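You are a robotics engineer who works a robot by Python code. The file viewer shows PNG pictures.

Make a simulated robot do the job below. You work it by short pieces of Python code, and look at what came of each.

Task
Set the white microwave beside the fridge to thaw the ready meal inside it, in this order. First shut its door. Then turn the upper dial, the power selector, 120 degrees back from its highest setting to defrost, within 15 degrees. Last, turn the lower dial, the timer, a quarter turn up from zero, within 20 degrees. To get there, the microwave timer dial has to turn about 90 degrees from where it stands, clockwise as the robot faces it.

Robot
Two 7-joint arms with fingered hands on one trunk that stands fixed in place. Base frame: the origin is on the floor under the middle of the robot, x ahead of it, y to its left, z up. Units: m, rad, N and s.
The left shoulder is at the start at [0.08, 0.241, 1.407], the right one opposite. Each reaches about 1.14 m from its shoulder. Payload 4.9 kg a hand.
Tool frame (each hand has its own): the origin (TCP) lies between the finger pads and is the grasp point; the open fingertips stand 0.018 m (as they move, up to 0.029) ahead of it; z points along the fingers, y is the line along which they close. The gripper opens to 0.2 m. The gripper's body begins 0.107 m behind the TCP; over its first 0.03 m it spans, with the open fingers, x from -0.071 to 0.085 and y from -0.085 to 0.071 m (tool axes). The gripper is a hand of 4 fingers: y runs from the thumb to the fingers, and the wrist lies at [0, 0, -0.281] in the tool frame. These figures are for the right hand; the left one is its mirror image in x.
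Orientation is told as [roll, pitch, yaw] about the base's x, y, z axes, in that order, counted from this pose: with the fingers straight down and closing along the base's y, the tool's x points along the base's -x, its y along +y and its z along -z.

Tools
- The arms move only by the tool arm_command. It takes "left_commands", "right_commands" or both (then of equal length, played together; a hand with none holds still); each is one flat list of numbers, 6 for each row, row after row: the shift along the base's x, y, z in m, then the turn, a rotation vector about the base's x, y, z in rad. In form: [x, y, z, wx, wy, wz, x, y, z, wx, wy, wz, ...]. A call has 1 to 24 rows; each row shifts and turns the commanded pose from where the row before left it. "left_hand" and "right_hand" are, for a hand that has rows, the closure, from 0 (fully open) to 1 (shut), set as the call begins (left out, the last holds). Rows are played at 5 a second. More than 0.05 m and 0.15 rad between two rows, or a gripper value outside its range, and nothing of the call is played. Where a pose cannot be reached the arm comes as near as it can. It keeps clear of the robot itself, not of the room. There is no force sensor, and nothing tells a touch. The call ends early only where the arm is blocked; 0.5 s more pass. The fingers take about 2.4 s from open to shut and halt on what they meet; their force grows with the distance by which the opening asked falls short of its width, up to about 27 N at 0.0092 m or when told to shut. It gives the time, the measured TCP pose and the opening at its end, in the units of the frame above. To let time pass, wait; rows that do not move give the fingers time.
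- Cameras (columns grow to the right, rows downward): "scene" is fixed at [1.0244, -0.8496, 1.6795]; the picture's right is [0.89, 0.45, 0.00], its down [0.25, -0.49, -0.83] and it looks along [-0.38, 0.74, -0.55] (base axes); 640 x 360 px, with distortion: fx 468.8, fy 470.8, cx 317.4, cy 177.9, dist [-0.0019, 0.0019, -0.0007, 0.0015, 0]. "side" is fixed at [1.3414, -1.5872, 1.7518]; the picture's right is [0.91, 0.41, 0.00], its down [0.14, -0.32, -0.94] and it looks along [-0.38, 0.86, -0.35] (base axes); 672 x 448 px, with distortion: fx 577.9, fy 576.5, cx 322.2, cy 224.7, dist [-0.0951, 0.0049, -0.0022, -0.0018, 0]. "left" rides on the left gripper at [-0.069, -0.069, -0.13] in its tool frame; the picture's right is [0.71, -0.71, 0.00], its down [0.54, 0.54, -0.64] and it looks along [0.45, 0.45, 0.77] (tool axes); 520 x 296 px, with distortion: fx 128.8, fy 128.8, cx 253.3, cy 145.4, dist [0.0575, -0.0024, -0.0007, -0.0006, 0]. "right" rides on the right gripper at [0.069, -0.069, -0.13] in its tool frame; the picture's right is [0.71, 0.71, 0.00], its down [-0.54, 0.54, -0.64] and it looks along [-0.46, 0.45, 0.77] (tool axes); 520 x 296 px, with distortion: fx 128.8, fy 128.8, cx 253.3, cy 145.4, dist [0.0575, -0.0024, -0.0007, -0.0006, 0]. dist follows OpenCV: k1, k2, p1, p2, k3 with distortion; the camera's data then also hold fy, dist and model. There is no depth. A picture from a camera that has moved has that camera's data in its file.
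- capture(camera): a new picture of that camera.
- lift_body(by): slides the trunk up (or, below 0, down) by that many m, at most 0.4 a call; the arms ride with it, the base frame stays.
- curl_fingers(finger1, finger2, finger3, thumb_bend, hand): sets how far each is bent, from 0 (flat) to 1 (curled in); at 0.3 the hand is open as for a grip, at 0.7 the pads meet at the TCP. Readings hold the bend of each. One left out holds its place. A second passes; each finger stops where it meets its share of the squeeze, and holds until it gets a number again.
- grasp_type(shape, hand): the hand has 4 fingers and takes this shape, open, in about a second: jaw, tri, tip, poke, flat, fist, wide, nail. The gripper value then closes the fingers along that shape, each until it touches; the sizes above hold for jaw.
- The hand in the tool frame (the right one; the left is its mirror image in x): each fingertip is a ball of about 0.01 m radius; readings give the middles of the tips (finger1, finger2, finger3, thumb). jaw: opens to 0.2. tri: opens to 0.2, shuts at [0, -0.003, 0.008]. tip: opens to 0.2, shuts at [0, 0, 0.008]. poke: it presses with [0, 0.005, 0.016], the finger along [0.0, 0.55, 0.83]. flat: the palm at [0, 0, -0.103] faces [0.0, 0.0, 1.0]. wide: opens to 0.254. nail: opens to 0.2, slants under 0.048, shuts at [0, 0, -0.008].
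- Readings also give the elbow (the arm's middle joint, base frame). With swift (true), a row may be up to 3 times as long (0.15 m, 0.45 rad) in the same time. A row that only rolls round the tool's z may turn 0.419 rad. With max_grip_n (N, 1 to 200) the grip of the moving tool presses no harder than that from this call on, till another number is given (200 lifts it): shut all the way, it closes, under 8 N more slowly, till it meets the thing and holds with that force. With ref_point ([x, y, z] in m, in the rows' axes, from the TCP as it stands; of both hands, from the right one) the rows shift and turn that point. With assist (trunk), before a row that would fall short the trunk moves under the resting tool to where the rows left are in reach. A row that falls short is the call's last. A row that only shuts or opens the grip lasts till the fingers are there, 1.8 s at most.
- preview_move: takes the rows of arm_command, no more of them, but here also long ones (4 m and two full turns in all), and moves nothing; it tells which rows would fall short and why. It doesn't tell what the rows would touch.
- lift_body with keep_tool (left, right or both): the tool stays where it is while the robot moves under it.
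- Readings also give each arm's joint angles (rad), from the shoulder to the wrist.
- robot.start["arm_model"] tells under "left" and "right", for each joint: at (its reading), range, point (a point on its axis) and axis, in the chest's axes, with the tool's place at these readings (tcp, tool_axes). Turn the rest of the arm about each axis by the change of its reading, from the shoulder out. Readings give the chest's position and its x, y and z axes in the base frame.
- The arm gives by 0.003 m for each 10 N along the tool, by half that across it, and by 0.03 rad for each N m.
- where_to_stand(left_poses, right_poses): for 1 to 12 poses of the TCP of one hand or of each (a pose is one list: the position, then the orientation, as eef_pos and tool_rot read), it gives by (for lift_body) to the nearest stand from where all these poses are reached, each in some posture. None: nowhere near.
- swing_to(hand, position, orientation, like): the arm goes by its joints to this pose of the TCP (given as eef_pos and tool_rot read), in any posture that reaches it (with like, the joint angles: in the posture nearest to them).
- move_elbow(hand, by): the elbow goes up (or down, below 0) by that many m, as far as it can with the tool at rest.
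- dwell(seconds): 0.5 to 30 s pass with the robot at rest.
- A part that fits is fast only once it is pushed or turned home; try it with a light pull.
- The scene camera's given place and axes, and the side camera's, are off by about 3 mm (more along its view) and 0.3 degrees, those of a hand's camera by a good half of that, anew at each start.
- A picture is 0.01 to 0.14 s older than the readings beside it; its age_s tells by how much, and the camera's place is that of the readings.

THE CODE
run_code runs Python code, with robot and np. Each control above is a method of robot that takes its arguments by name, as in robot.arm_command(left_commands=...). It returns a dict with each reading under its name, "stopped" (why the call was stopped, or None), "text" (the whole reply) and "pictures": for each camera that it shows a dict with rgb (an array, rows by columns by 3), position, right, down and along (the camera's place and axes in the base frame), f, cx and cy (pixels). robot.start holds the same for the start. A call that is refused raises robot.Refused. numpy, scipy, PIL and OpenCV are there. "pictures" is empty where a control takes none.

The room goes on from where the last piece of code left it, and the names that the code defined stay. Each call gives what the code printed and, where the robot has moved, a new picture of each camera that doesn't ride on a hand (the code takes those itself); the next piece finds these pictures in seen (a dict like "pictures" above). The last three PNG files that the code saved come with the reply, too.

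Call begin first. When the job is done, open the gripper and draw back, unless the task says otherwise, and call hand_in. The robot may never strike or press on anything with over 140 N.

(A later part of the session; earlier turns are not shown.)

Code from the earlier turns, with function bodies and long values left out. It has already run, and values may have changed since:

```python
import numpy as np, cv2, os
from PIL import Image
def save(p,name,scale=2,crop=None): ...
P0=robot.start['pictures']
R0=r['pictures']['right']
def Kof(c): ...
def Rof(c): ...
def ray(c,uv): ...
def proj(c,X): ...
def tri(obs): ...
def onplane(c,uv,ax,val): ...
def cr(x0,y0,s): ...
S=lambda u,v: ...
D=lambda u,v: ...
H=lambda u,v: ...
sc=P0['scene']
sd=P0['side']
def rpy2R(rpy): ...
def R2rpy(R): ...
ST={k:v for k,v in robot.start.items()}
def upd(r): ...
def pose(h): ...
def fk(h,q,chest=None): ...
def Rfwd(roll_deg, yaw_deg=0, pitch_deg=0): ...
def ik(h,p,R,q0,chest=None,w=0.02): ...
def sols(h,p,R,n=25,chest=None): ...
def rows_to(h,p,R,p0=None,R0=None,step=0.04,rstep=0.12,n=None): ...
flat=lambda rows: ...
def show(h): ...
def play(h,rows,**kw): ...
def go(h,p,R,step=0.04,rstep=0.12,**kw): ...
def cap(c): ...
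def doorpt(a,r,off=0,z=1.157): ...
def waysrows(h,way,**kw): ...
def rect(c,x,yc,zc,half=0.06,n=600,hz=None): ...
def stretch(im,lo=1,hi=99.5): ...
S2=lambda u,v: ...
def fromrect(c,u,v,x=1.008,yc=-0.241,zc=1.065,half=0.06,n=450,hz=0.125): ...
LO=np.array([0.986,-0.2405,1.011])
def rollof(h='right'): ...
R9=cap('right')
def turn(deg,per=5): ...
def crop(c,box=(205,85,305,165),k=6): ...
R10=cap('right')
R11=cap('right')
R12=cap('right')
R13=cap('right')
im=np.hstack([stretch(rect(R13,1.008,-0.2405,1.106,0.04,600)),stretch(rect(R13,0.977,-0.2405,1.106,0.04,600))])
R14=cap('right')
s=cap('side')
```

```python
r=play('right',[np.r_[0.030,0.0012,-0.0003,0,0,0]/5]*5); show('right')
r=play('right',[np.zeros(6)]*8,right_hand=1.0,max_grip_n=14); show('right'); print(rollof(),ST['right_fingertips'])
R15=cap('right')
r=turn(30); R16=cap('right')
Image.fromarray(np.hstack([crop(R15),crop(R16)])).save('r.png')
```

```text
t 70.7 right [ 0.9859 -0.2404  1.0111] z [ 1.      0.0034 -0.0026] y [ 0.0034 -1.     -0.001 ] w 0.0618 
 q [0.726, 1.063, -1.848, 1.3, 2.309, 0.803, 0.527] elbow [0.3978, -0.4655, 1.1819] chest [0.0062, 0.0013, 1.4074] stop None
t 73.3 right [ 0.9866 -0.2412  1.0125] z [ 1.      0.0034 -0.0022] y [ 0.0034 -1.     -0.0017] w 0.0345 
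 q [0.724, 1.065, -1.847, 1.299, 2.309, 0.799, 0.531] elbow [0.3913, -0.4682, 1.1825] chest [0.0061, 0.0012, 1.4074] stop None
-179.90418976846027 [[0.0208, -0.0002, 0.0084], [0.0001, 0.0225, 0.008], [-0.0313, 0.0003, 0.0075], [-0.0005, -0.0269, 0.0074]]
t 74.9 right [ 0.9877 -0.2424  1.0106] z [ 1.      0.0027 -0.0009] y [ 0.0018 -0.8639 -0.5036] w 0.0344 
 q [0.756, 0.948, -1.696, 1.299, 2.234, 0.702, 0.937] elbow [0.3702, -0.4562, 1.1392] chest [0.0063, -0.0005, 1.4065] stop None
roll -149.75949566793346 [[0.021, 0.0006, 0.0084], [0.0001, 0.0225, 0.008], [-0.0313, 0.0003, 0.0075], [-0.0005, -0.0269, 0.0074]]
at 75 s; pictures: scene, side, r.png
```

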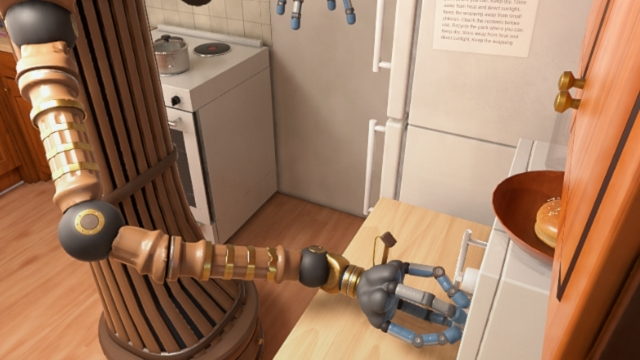

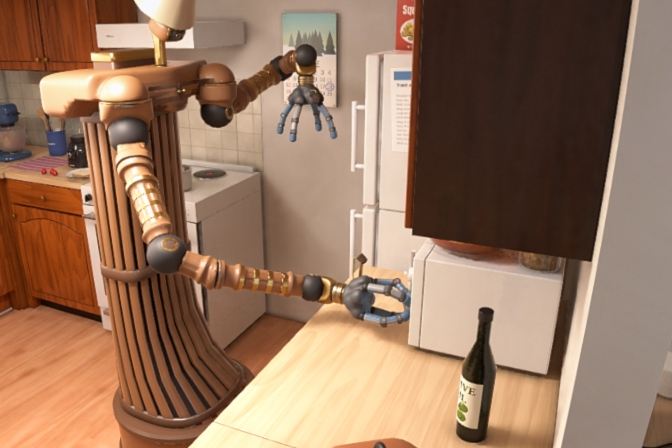

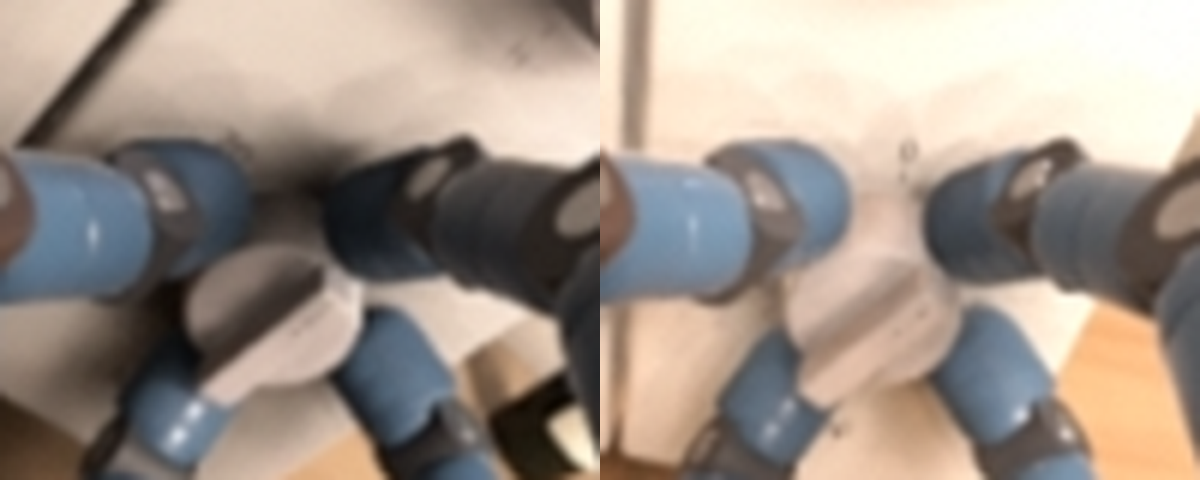

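```python
R=pose('right')[1]; off=R@np.array([-0.0045,-0.002,0]); print(off)
r=play('right',[np.r_[0,0,0,np.radians(61)/12,0,0]]*12,ref_point=[0.0,float(off[1]),float(off[2])]); show('right'); print(rollof(),ST['right_fingertips'])
R17=cap('right')
Image.fromarray(np.hstack([crop(R15),crop(R17)])).save('r.png')
```

```text
[-0.      0.004  -0.0029]
t 80.5 right [ 0.9866 -0.244   1.0058] z [ 1.     -0.0038  0.0022] y [ 0.0023  0.021  -0.9998] w 0.0341 
 q [0.74, 0.726, -1.386, 1.281, 2.101, 0.513, 1.799] elbow [0.3341, -0.4173, 1.078] chest [0.0063, 0.0001, 1.4072] stop None
-88.79727652076765 [[0.0216, -0.0006, 0.0076], [0.001, 0.0226, 0.0079], [-0.0302, -0.0003, 0.0065], [-0.0005, -0.0269, 0.0074]]
at 81 s; pictures: scene, side, r.png
```

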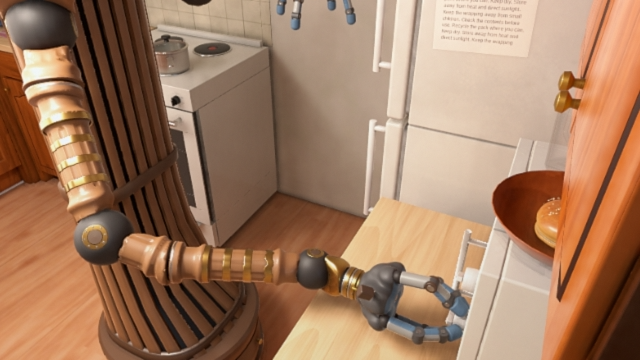

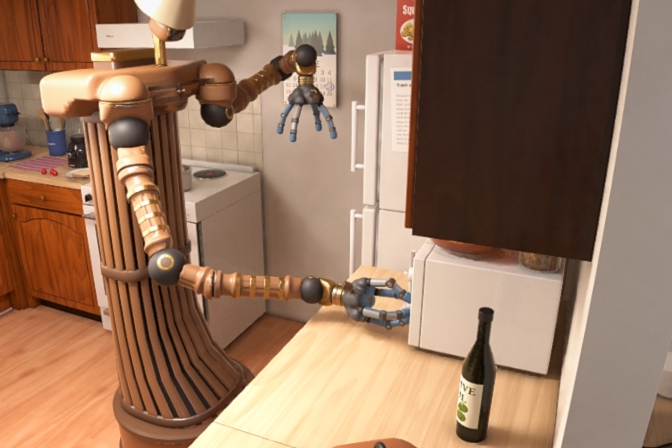

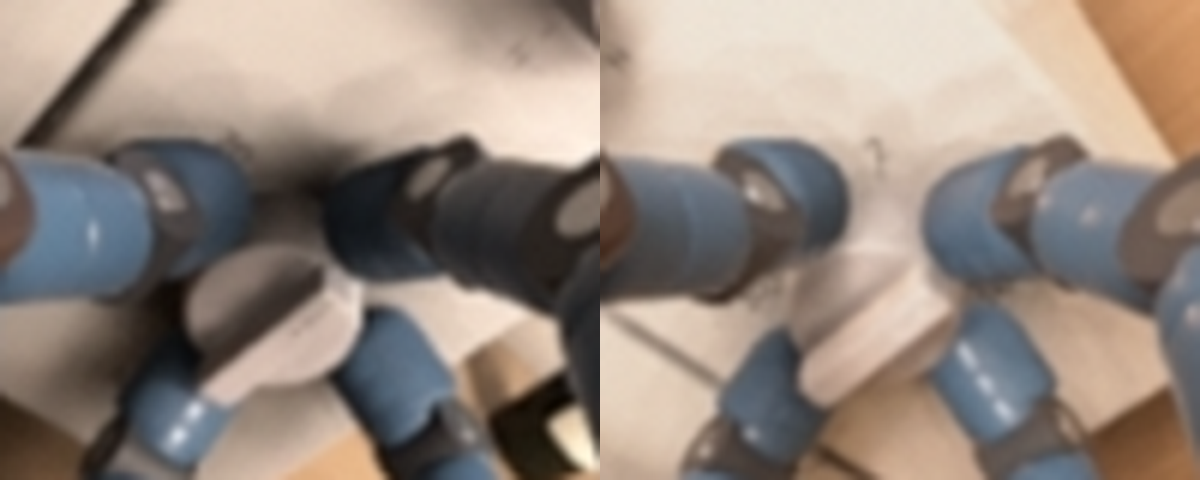

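```python
r=play('right',[np.zeros(6)]*5,right_hand=0.69); show('right')
r=play('right',[np.r_[-0.01,0,0.0004,0,0,0]]*5); show('right')
r=go('right',[0.925,-0.2405,1.025],Rfwd(-135),step=0.02,right_hand=0.5)
R18=cap('right'); save(R18,'r.png',2.5)
im=np.hstack([stretch(rect(R18,0.977,-0.2405,1.106,0.04,600)),stretch(rect(R18,0.977,-0.2405,1.011,0.04,600))])
Image.fromarray(im).save('r2.png')
```

```text
t 85.6 right [ 0.9863 -0.241   1.006 ] z [1.     0.0001 0.0042] y [ 0.0042  0.017  -0.9998] w 0.0629 
 q [0.737, 0.726, -1.384, 1.281, 2.098, 0.513, 1.801] elbow [0.3312, -0.412, 1.0806] chest [0.0046, 0.0014, 1.407] stop None
t 87.2 right [ 0.9352 -0.2403  1.0101] z [ 1.     -0.0009  0.0042] y [ 0.0042  0.019  -0.9998] w 0.0629 
 q [0.895, 0.67, -1.496, 1.463, 2.162, 0.552, 1.676] elbow [0.2891, -0.4318, 1.0576] chest [0.0063, 0.0014, 1.4061] stop None
t 89.1 right [ 0.9245 -0.2407  1.0225] z [ 1.     -0.0012 -0.0083] y [-0.0067 -0.7111 -0.7031] w 0.098 
 q [0.918, 0.883, -1.742, 1.534, 2.286, 0.747, 1.009] elbow [0.3199, -0.4872, 1.1168] chest [0.0066, 0.0013, 1.4058] stop None
at 89 s; pictures: scene, side, r.png, r2.png
```

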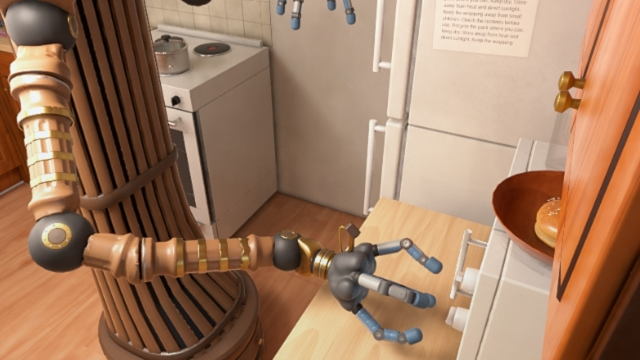

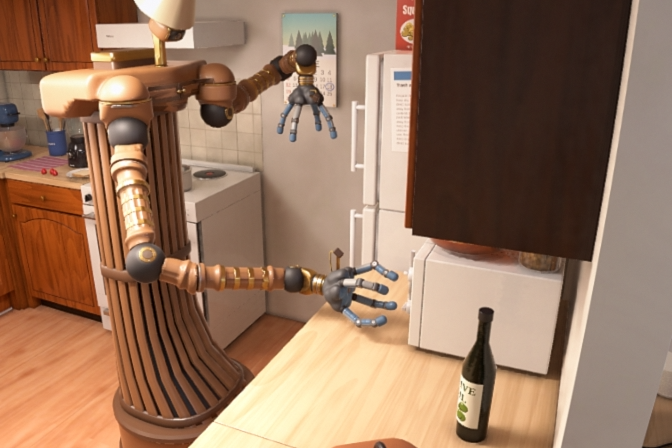

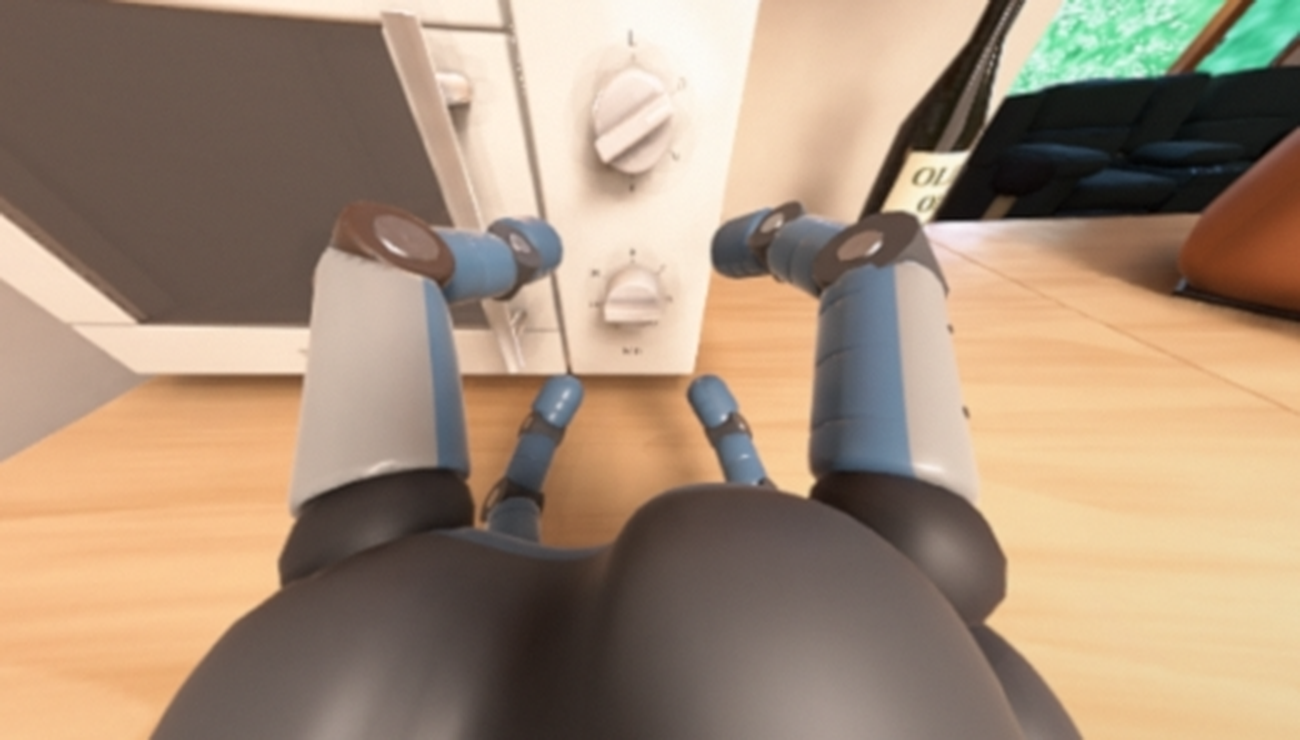

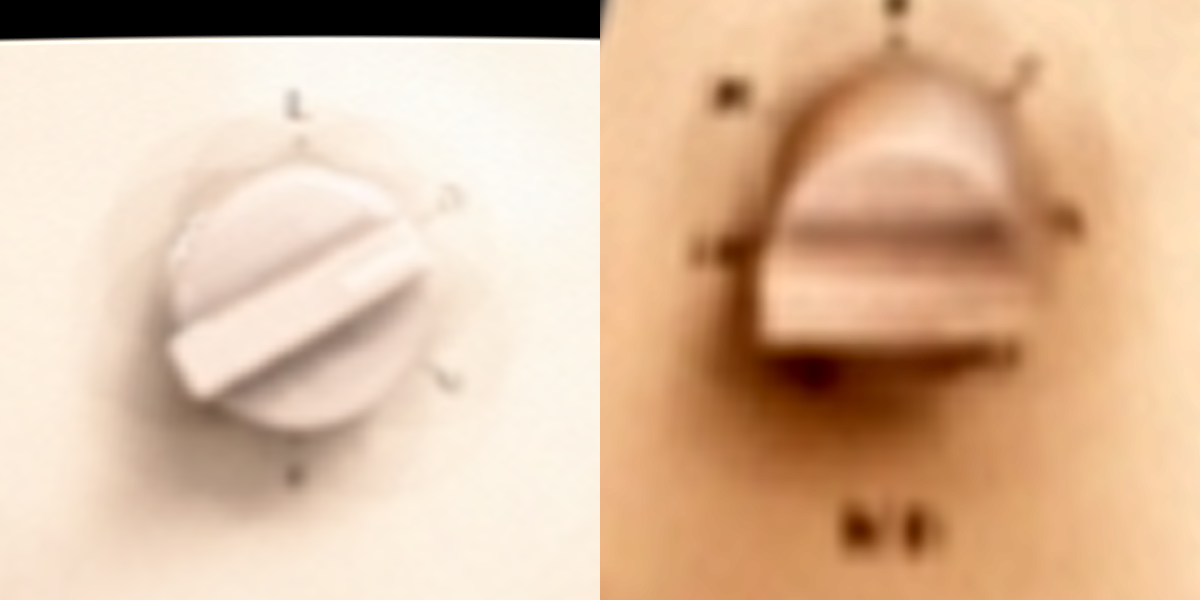

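```python
r=go('right',[0.83,-0.2405,1.11],Rfwd(-135),step=0.03)
R19=cap('right')
r=go('right',[0.74,-0.30,1.17],Rfwd(-135),step=0.03,right_hand=0.0,max_grip_n=200)
R20=cap('right'); save(R20,'r.png',2.5)
Image.fromarray(stretch(rect(R19,0.977,-0.2405,1.06,0.06,450,0.11))).save('r2.png')
s=cap('scene'); d=cap('side')
Image.fromarray(np.hstack([crop(P0['scene'],(420,120,600,350),3),crop(s,(420,120,600,350),3)])).save('s.png')
```

```text
t 93.5 right [ 0.8305 -0.2417  1.1105] z [1.     0.0008 0.0016] y [ 0.0016 -0.7026 -0.7116] w 0.098 
 q [1.134, 0.955, -1.862, 1.95, 2.463, 0.911, 0.799] elbow [0.2678, -0.548, 1.1406] chest [0.0032, 0.0009, 1.4062] stop None
t 95.4 right [ 0.7402 -0.3009  1.1692] z [ 1.     -0.0001  0.0037] y [ 0.0025 -0.7075 -0.7067] w 0.1992 
 q [1.398, 1.07, -1.963, 2.241, 2.534, 0.932, 0.745] elbow [0.1826, -0.6126, 1.1793] chest [0.0027, -0.0002, 1.408] stop None
at 98 s; pictures: scene, side, r.png, r2.png, s.png
```

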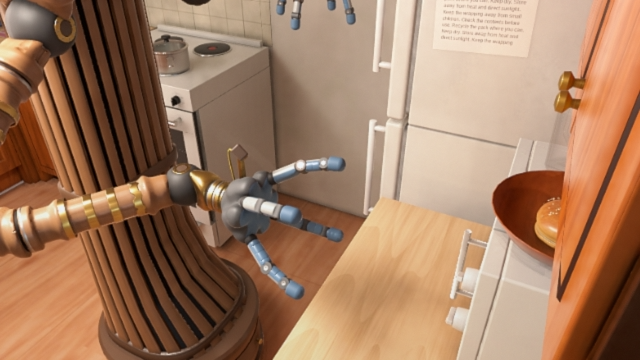

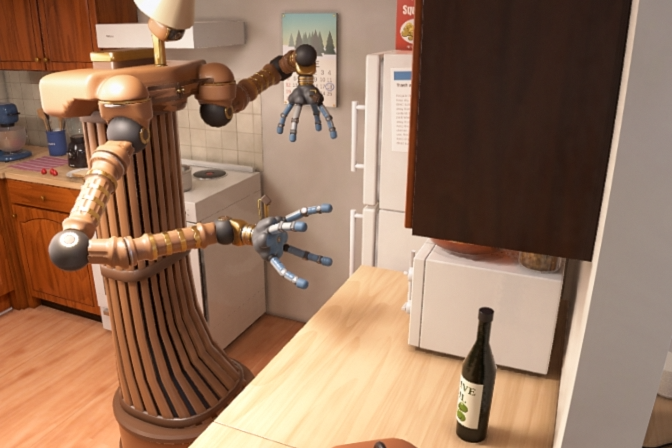

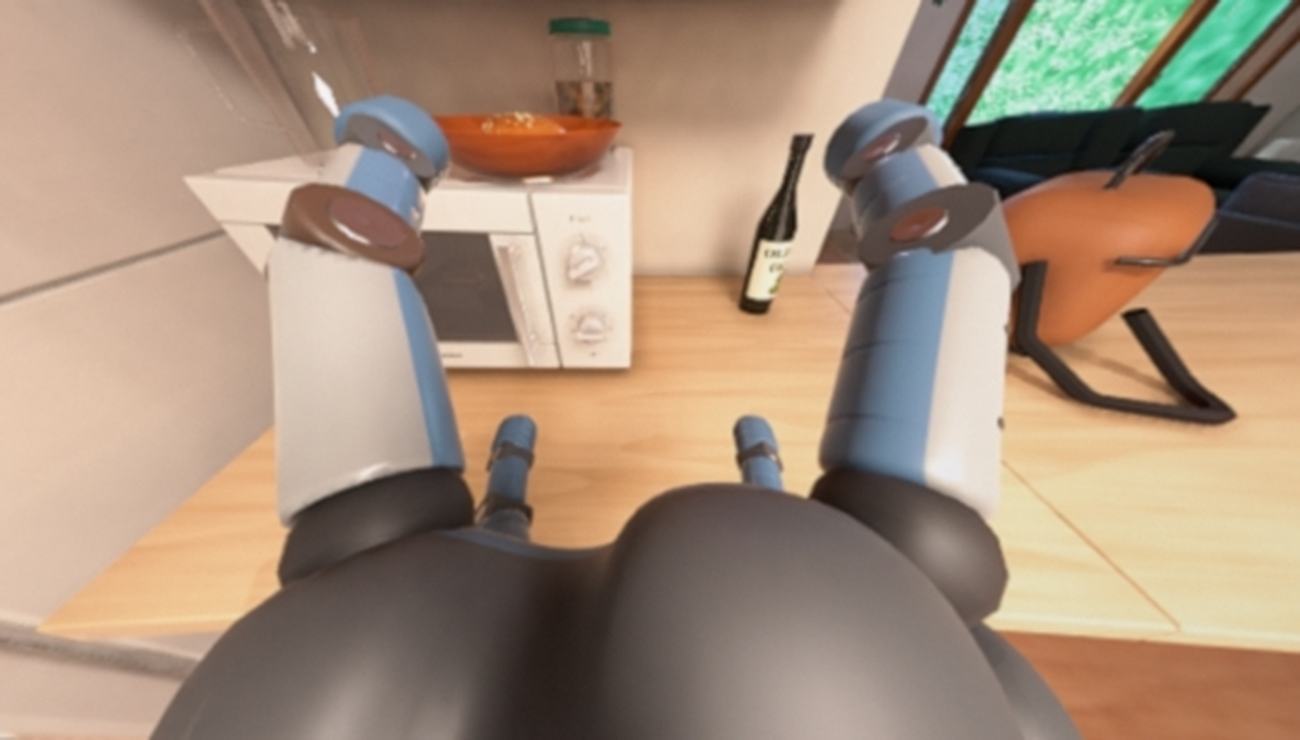

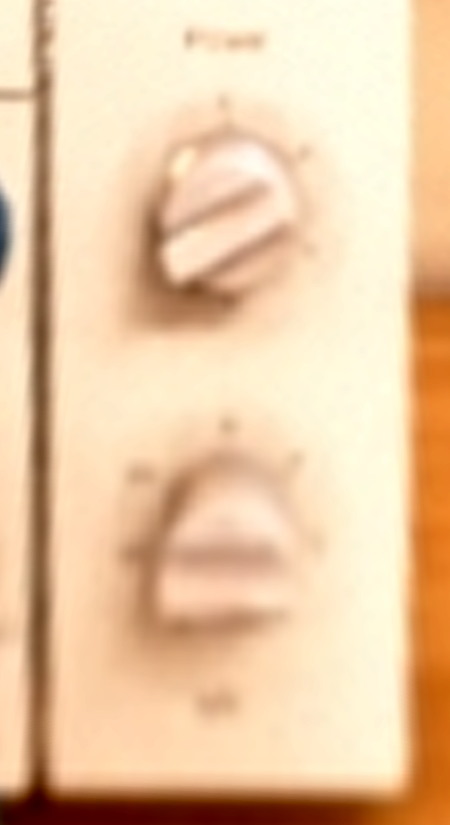

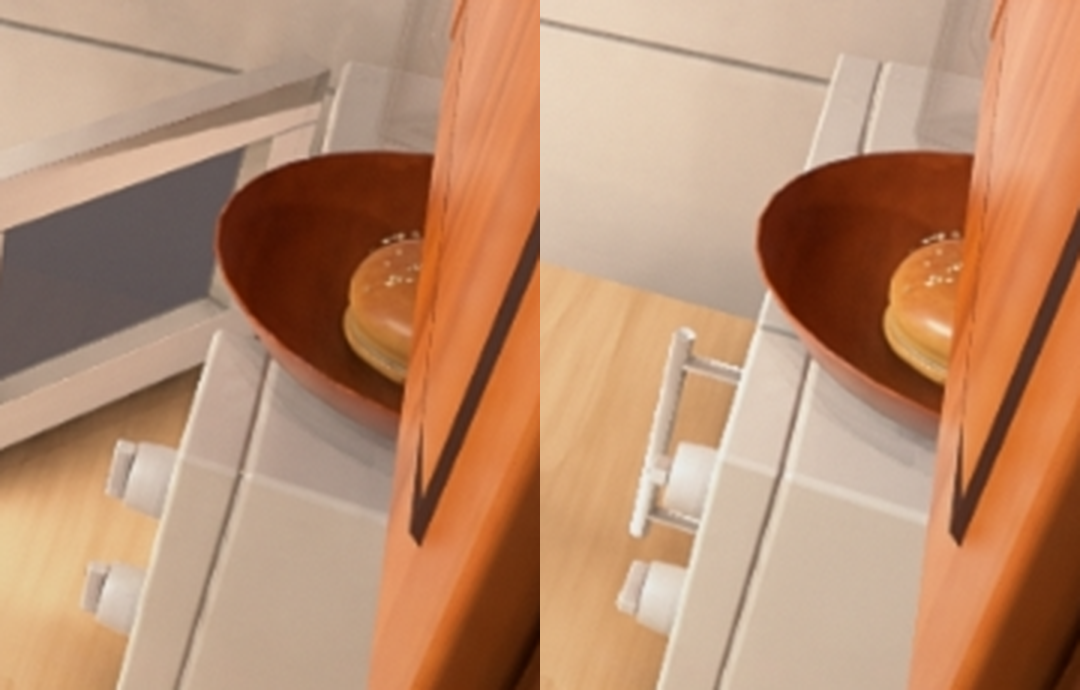

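Request:
hand_in()

```text
Handed in.
```

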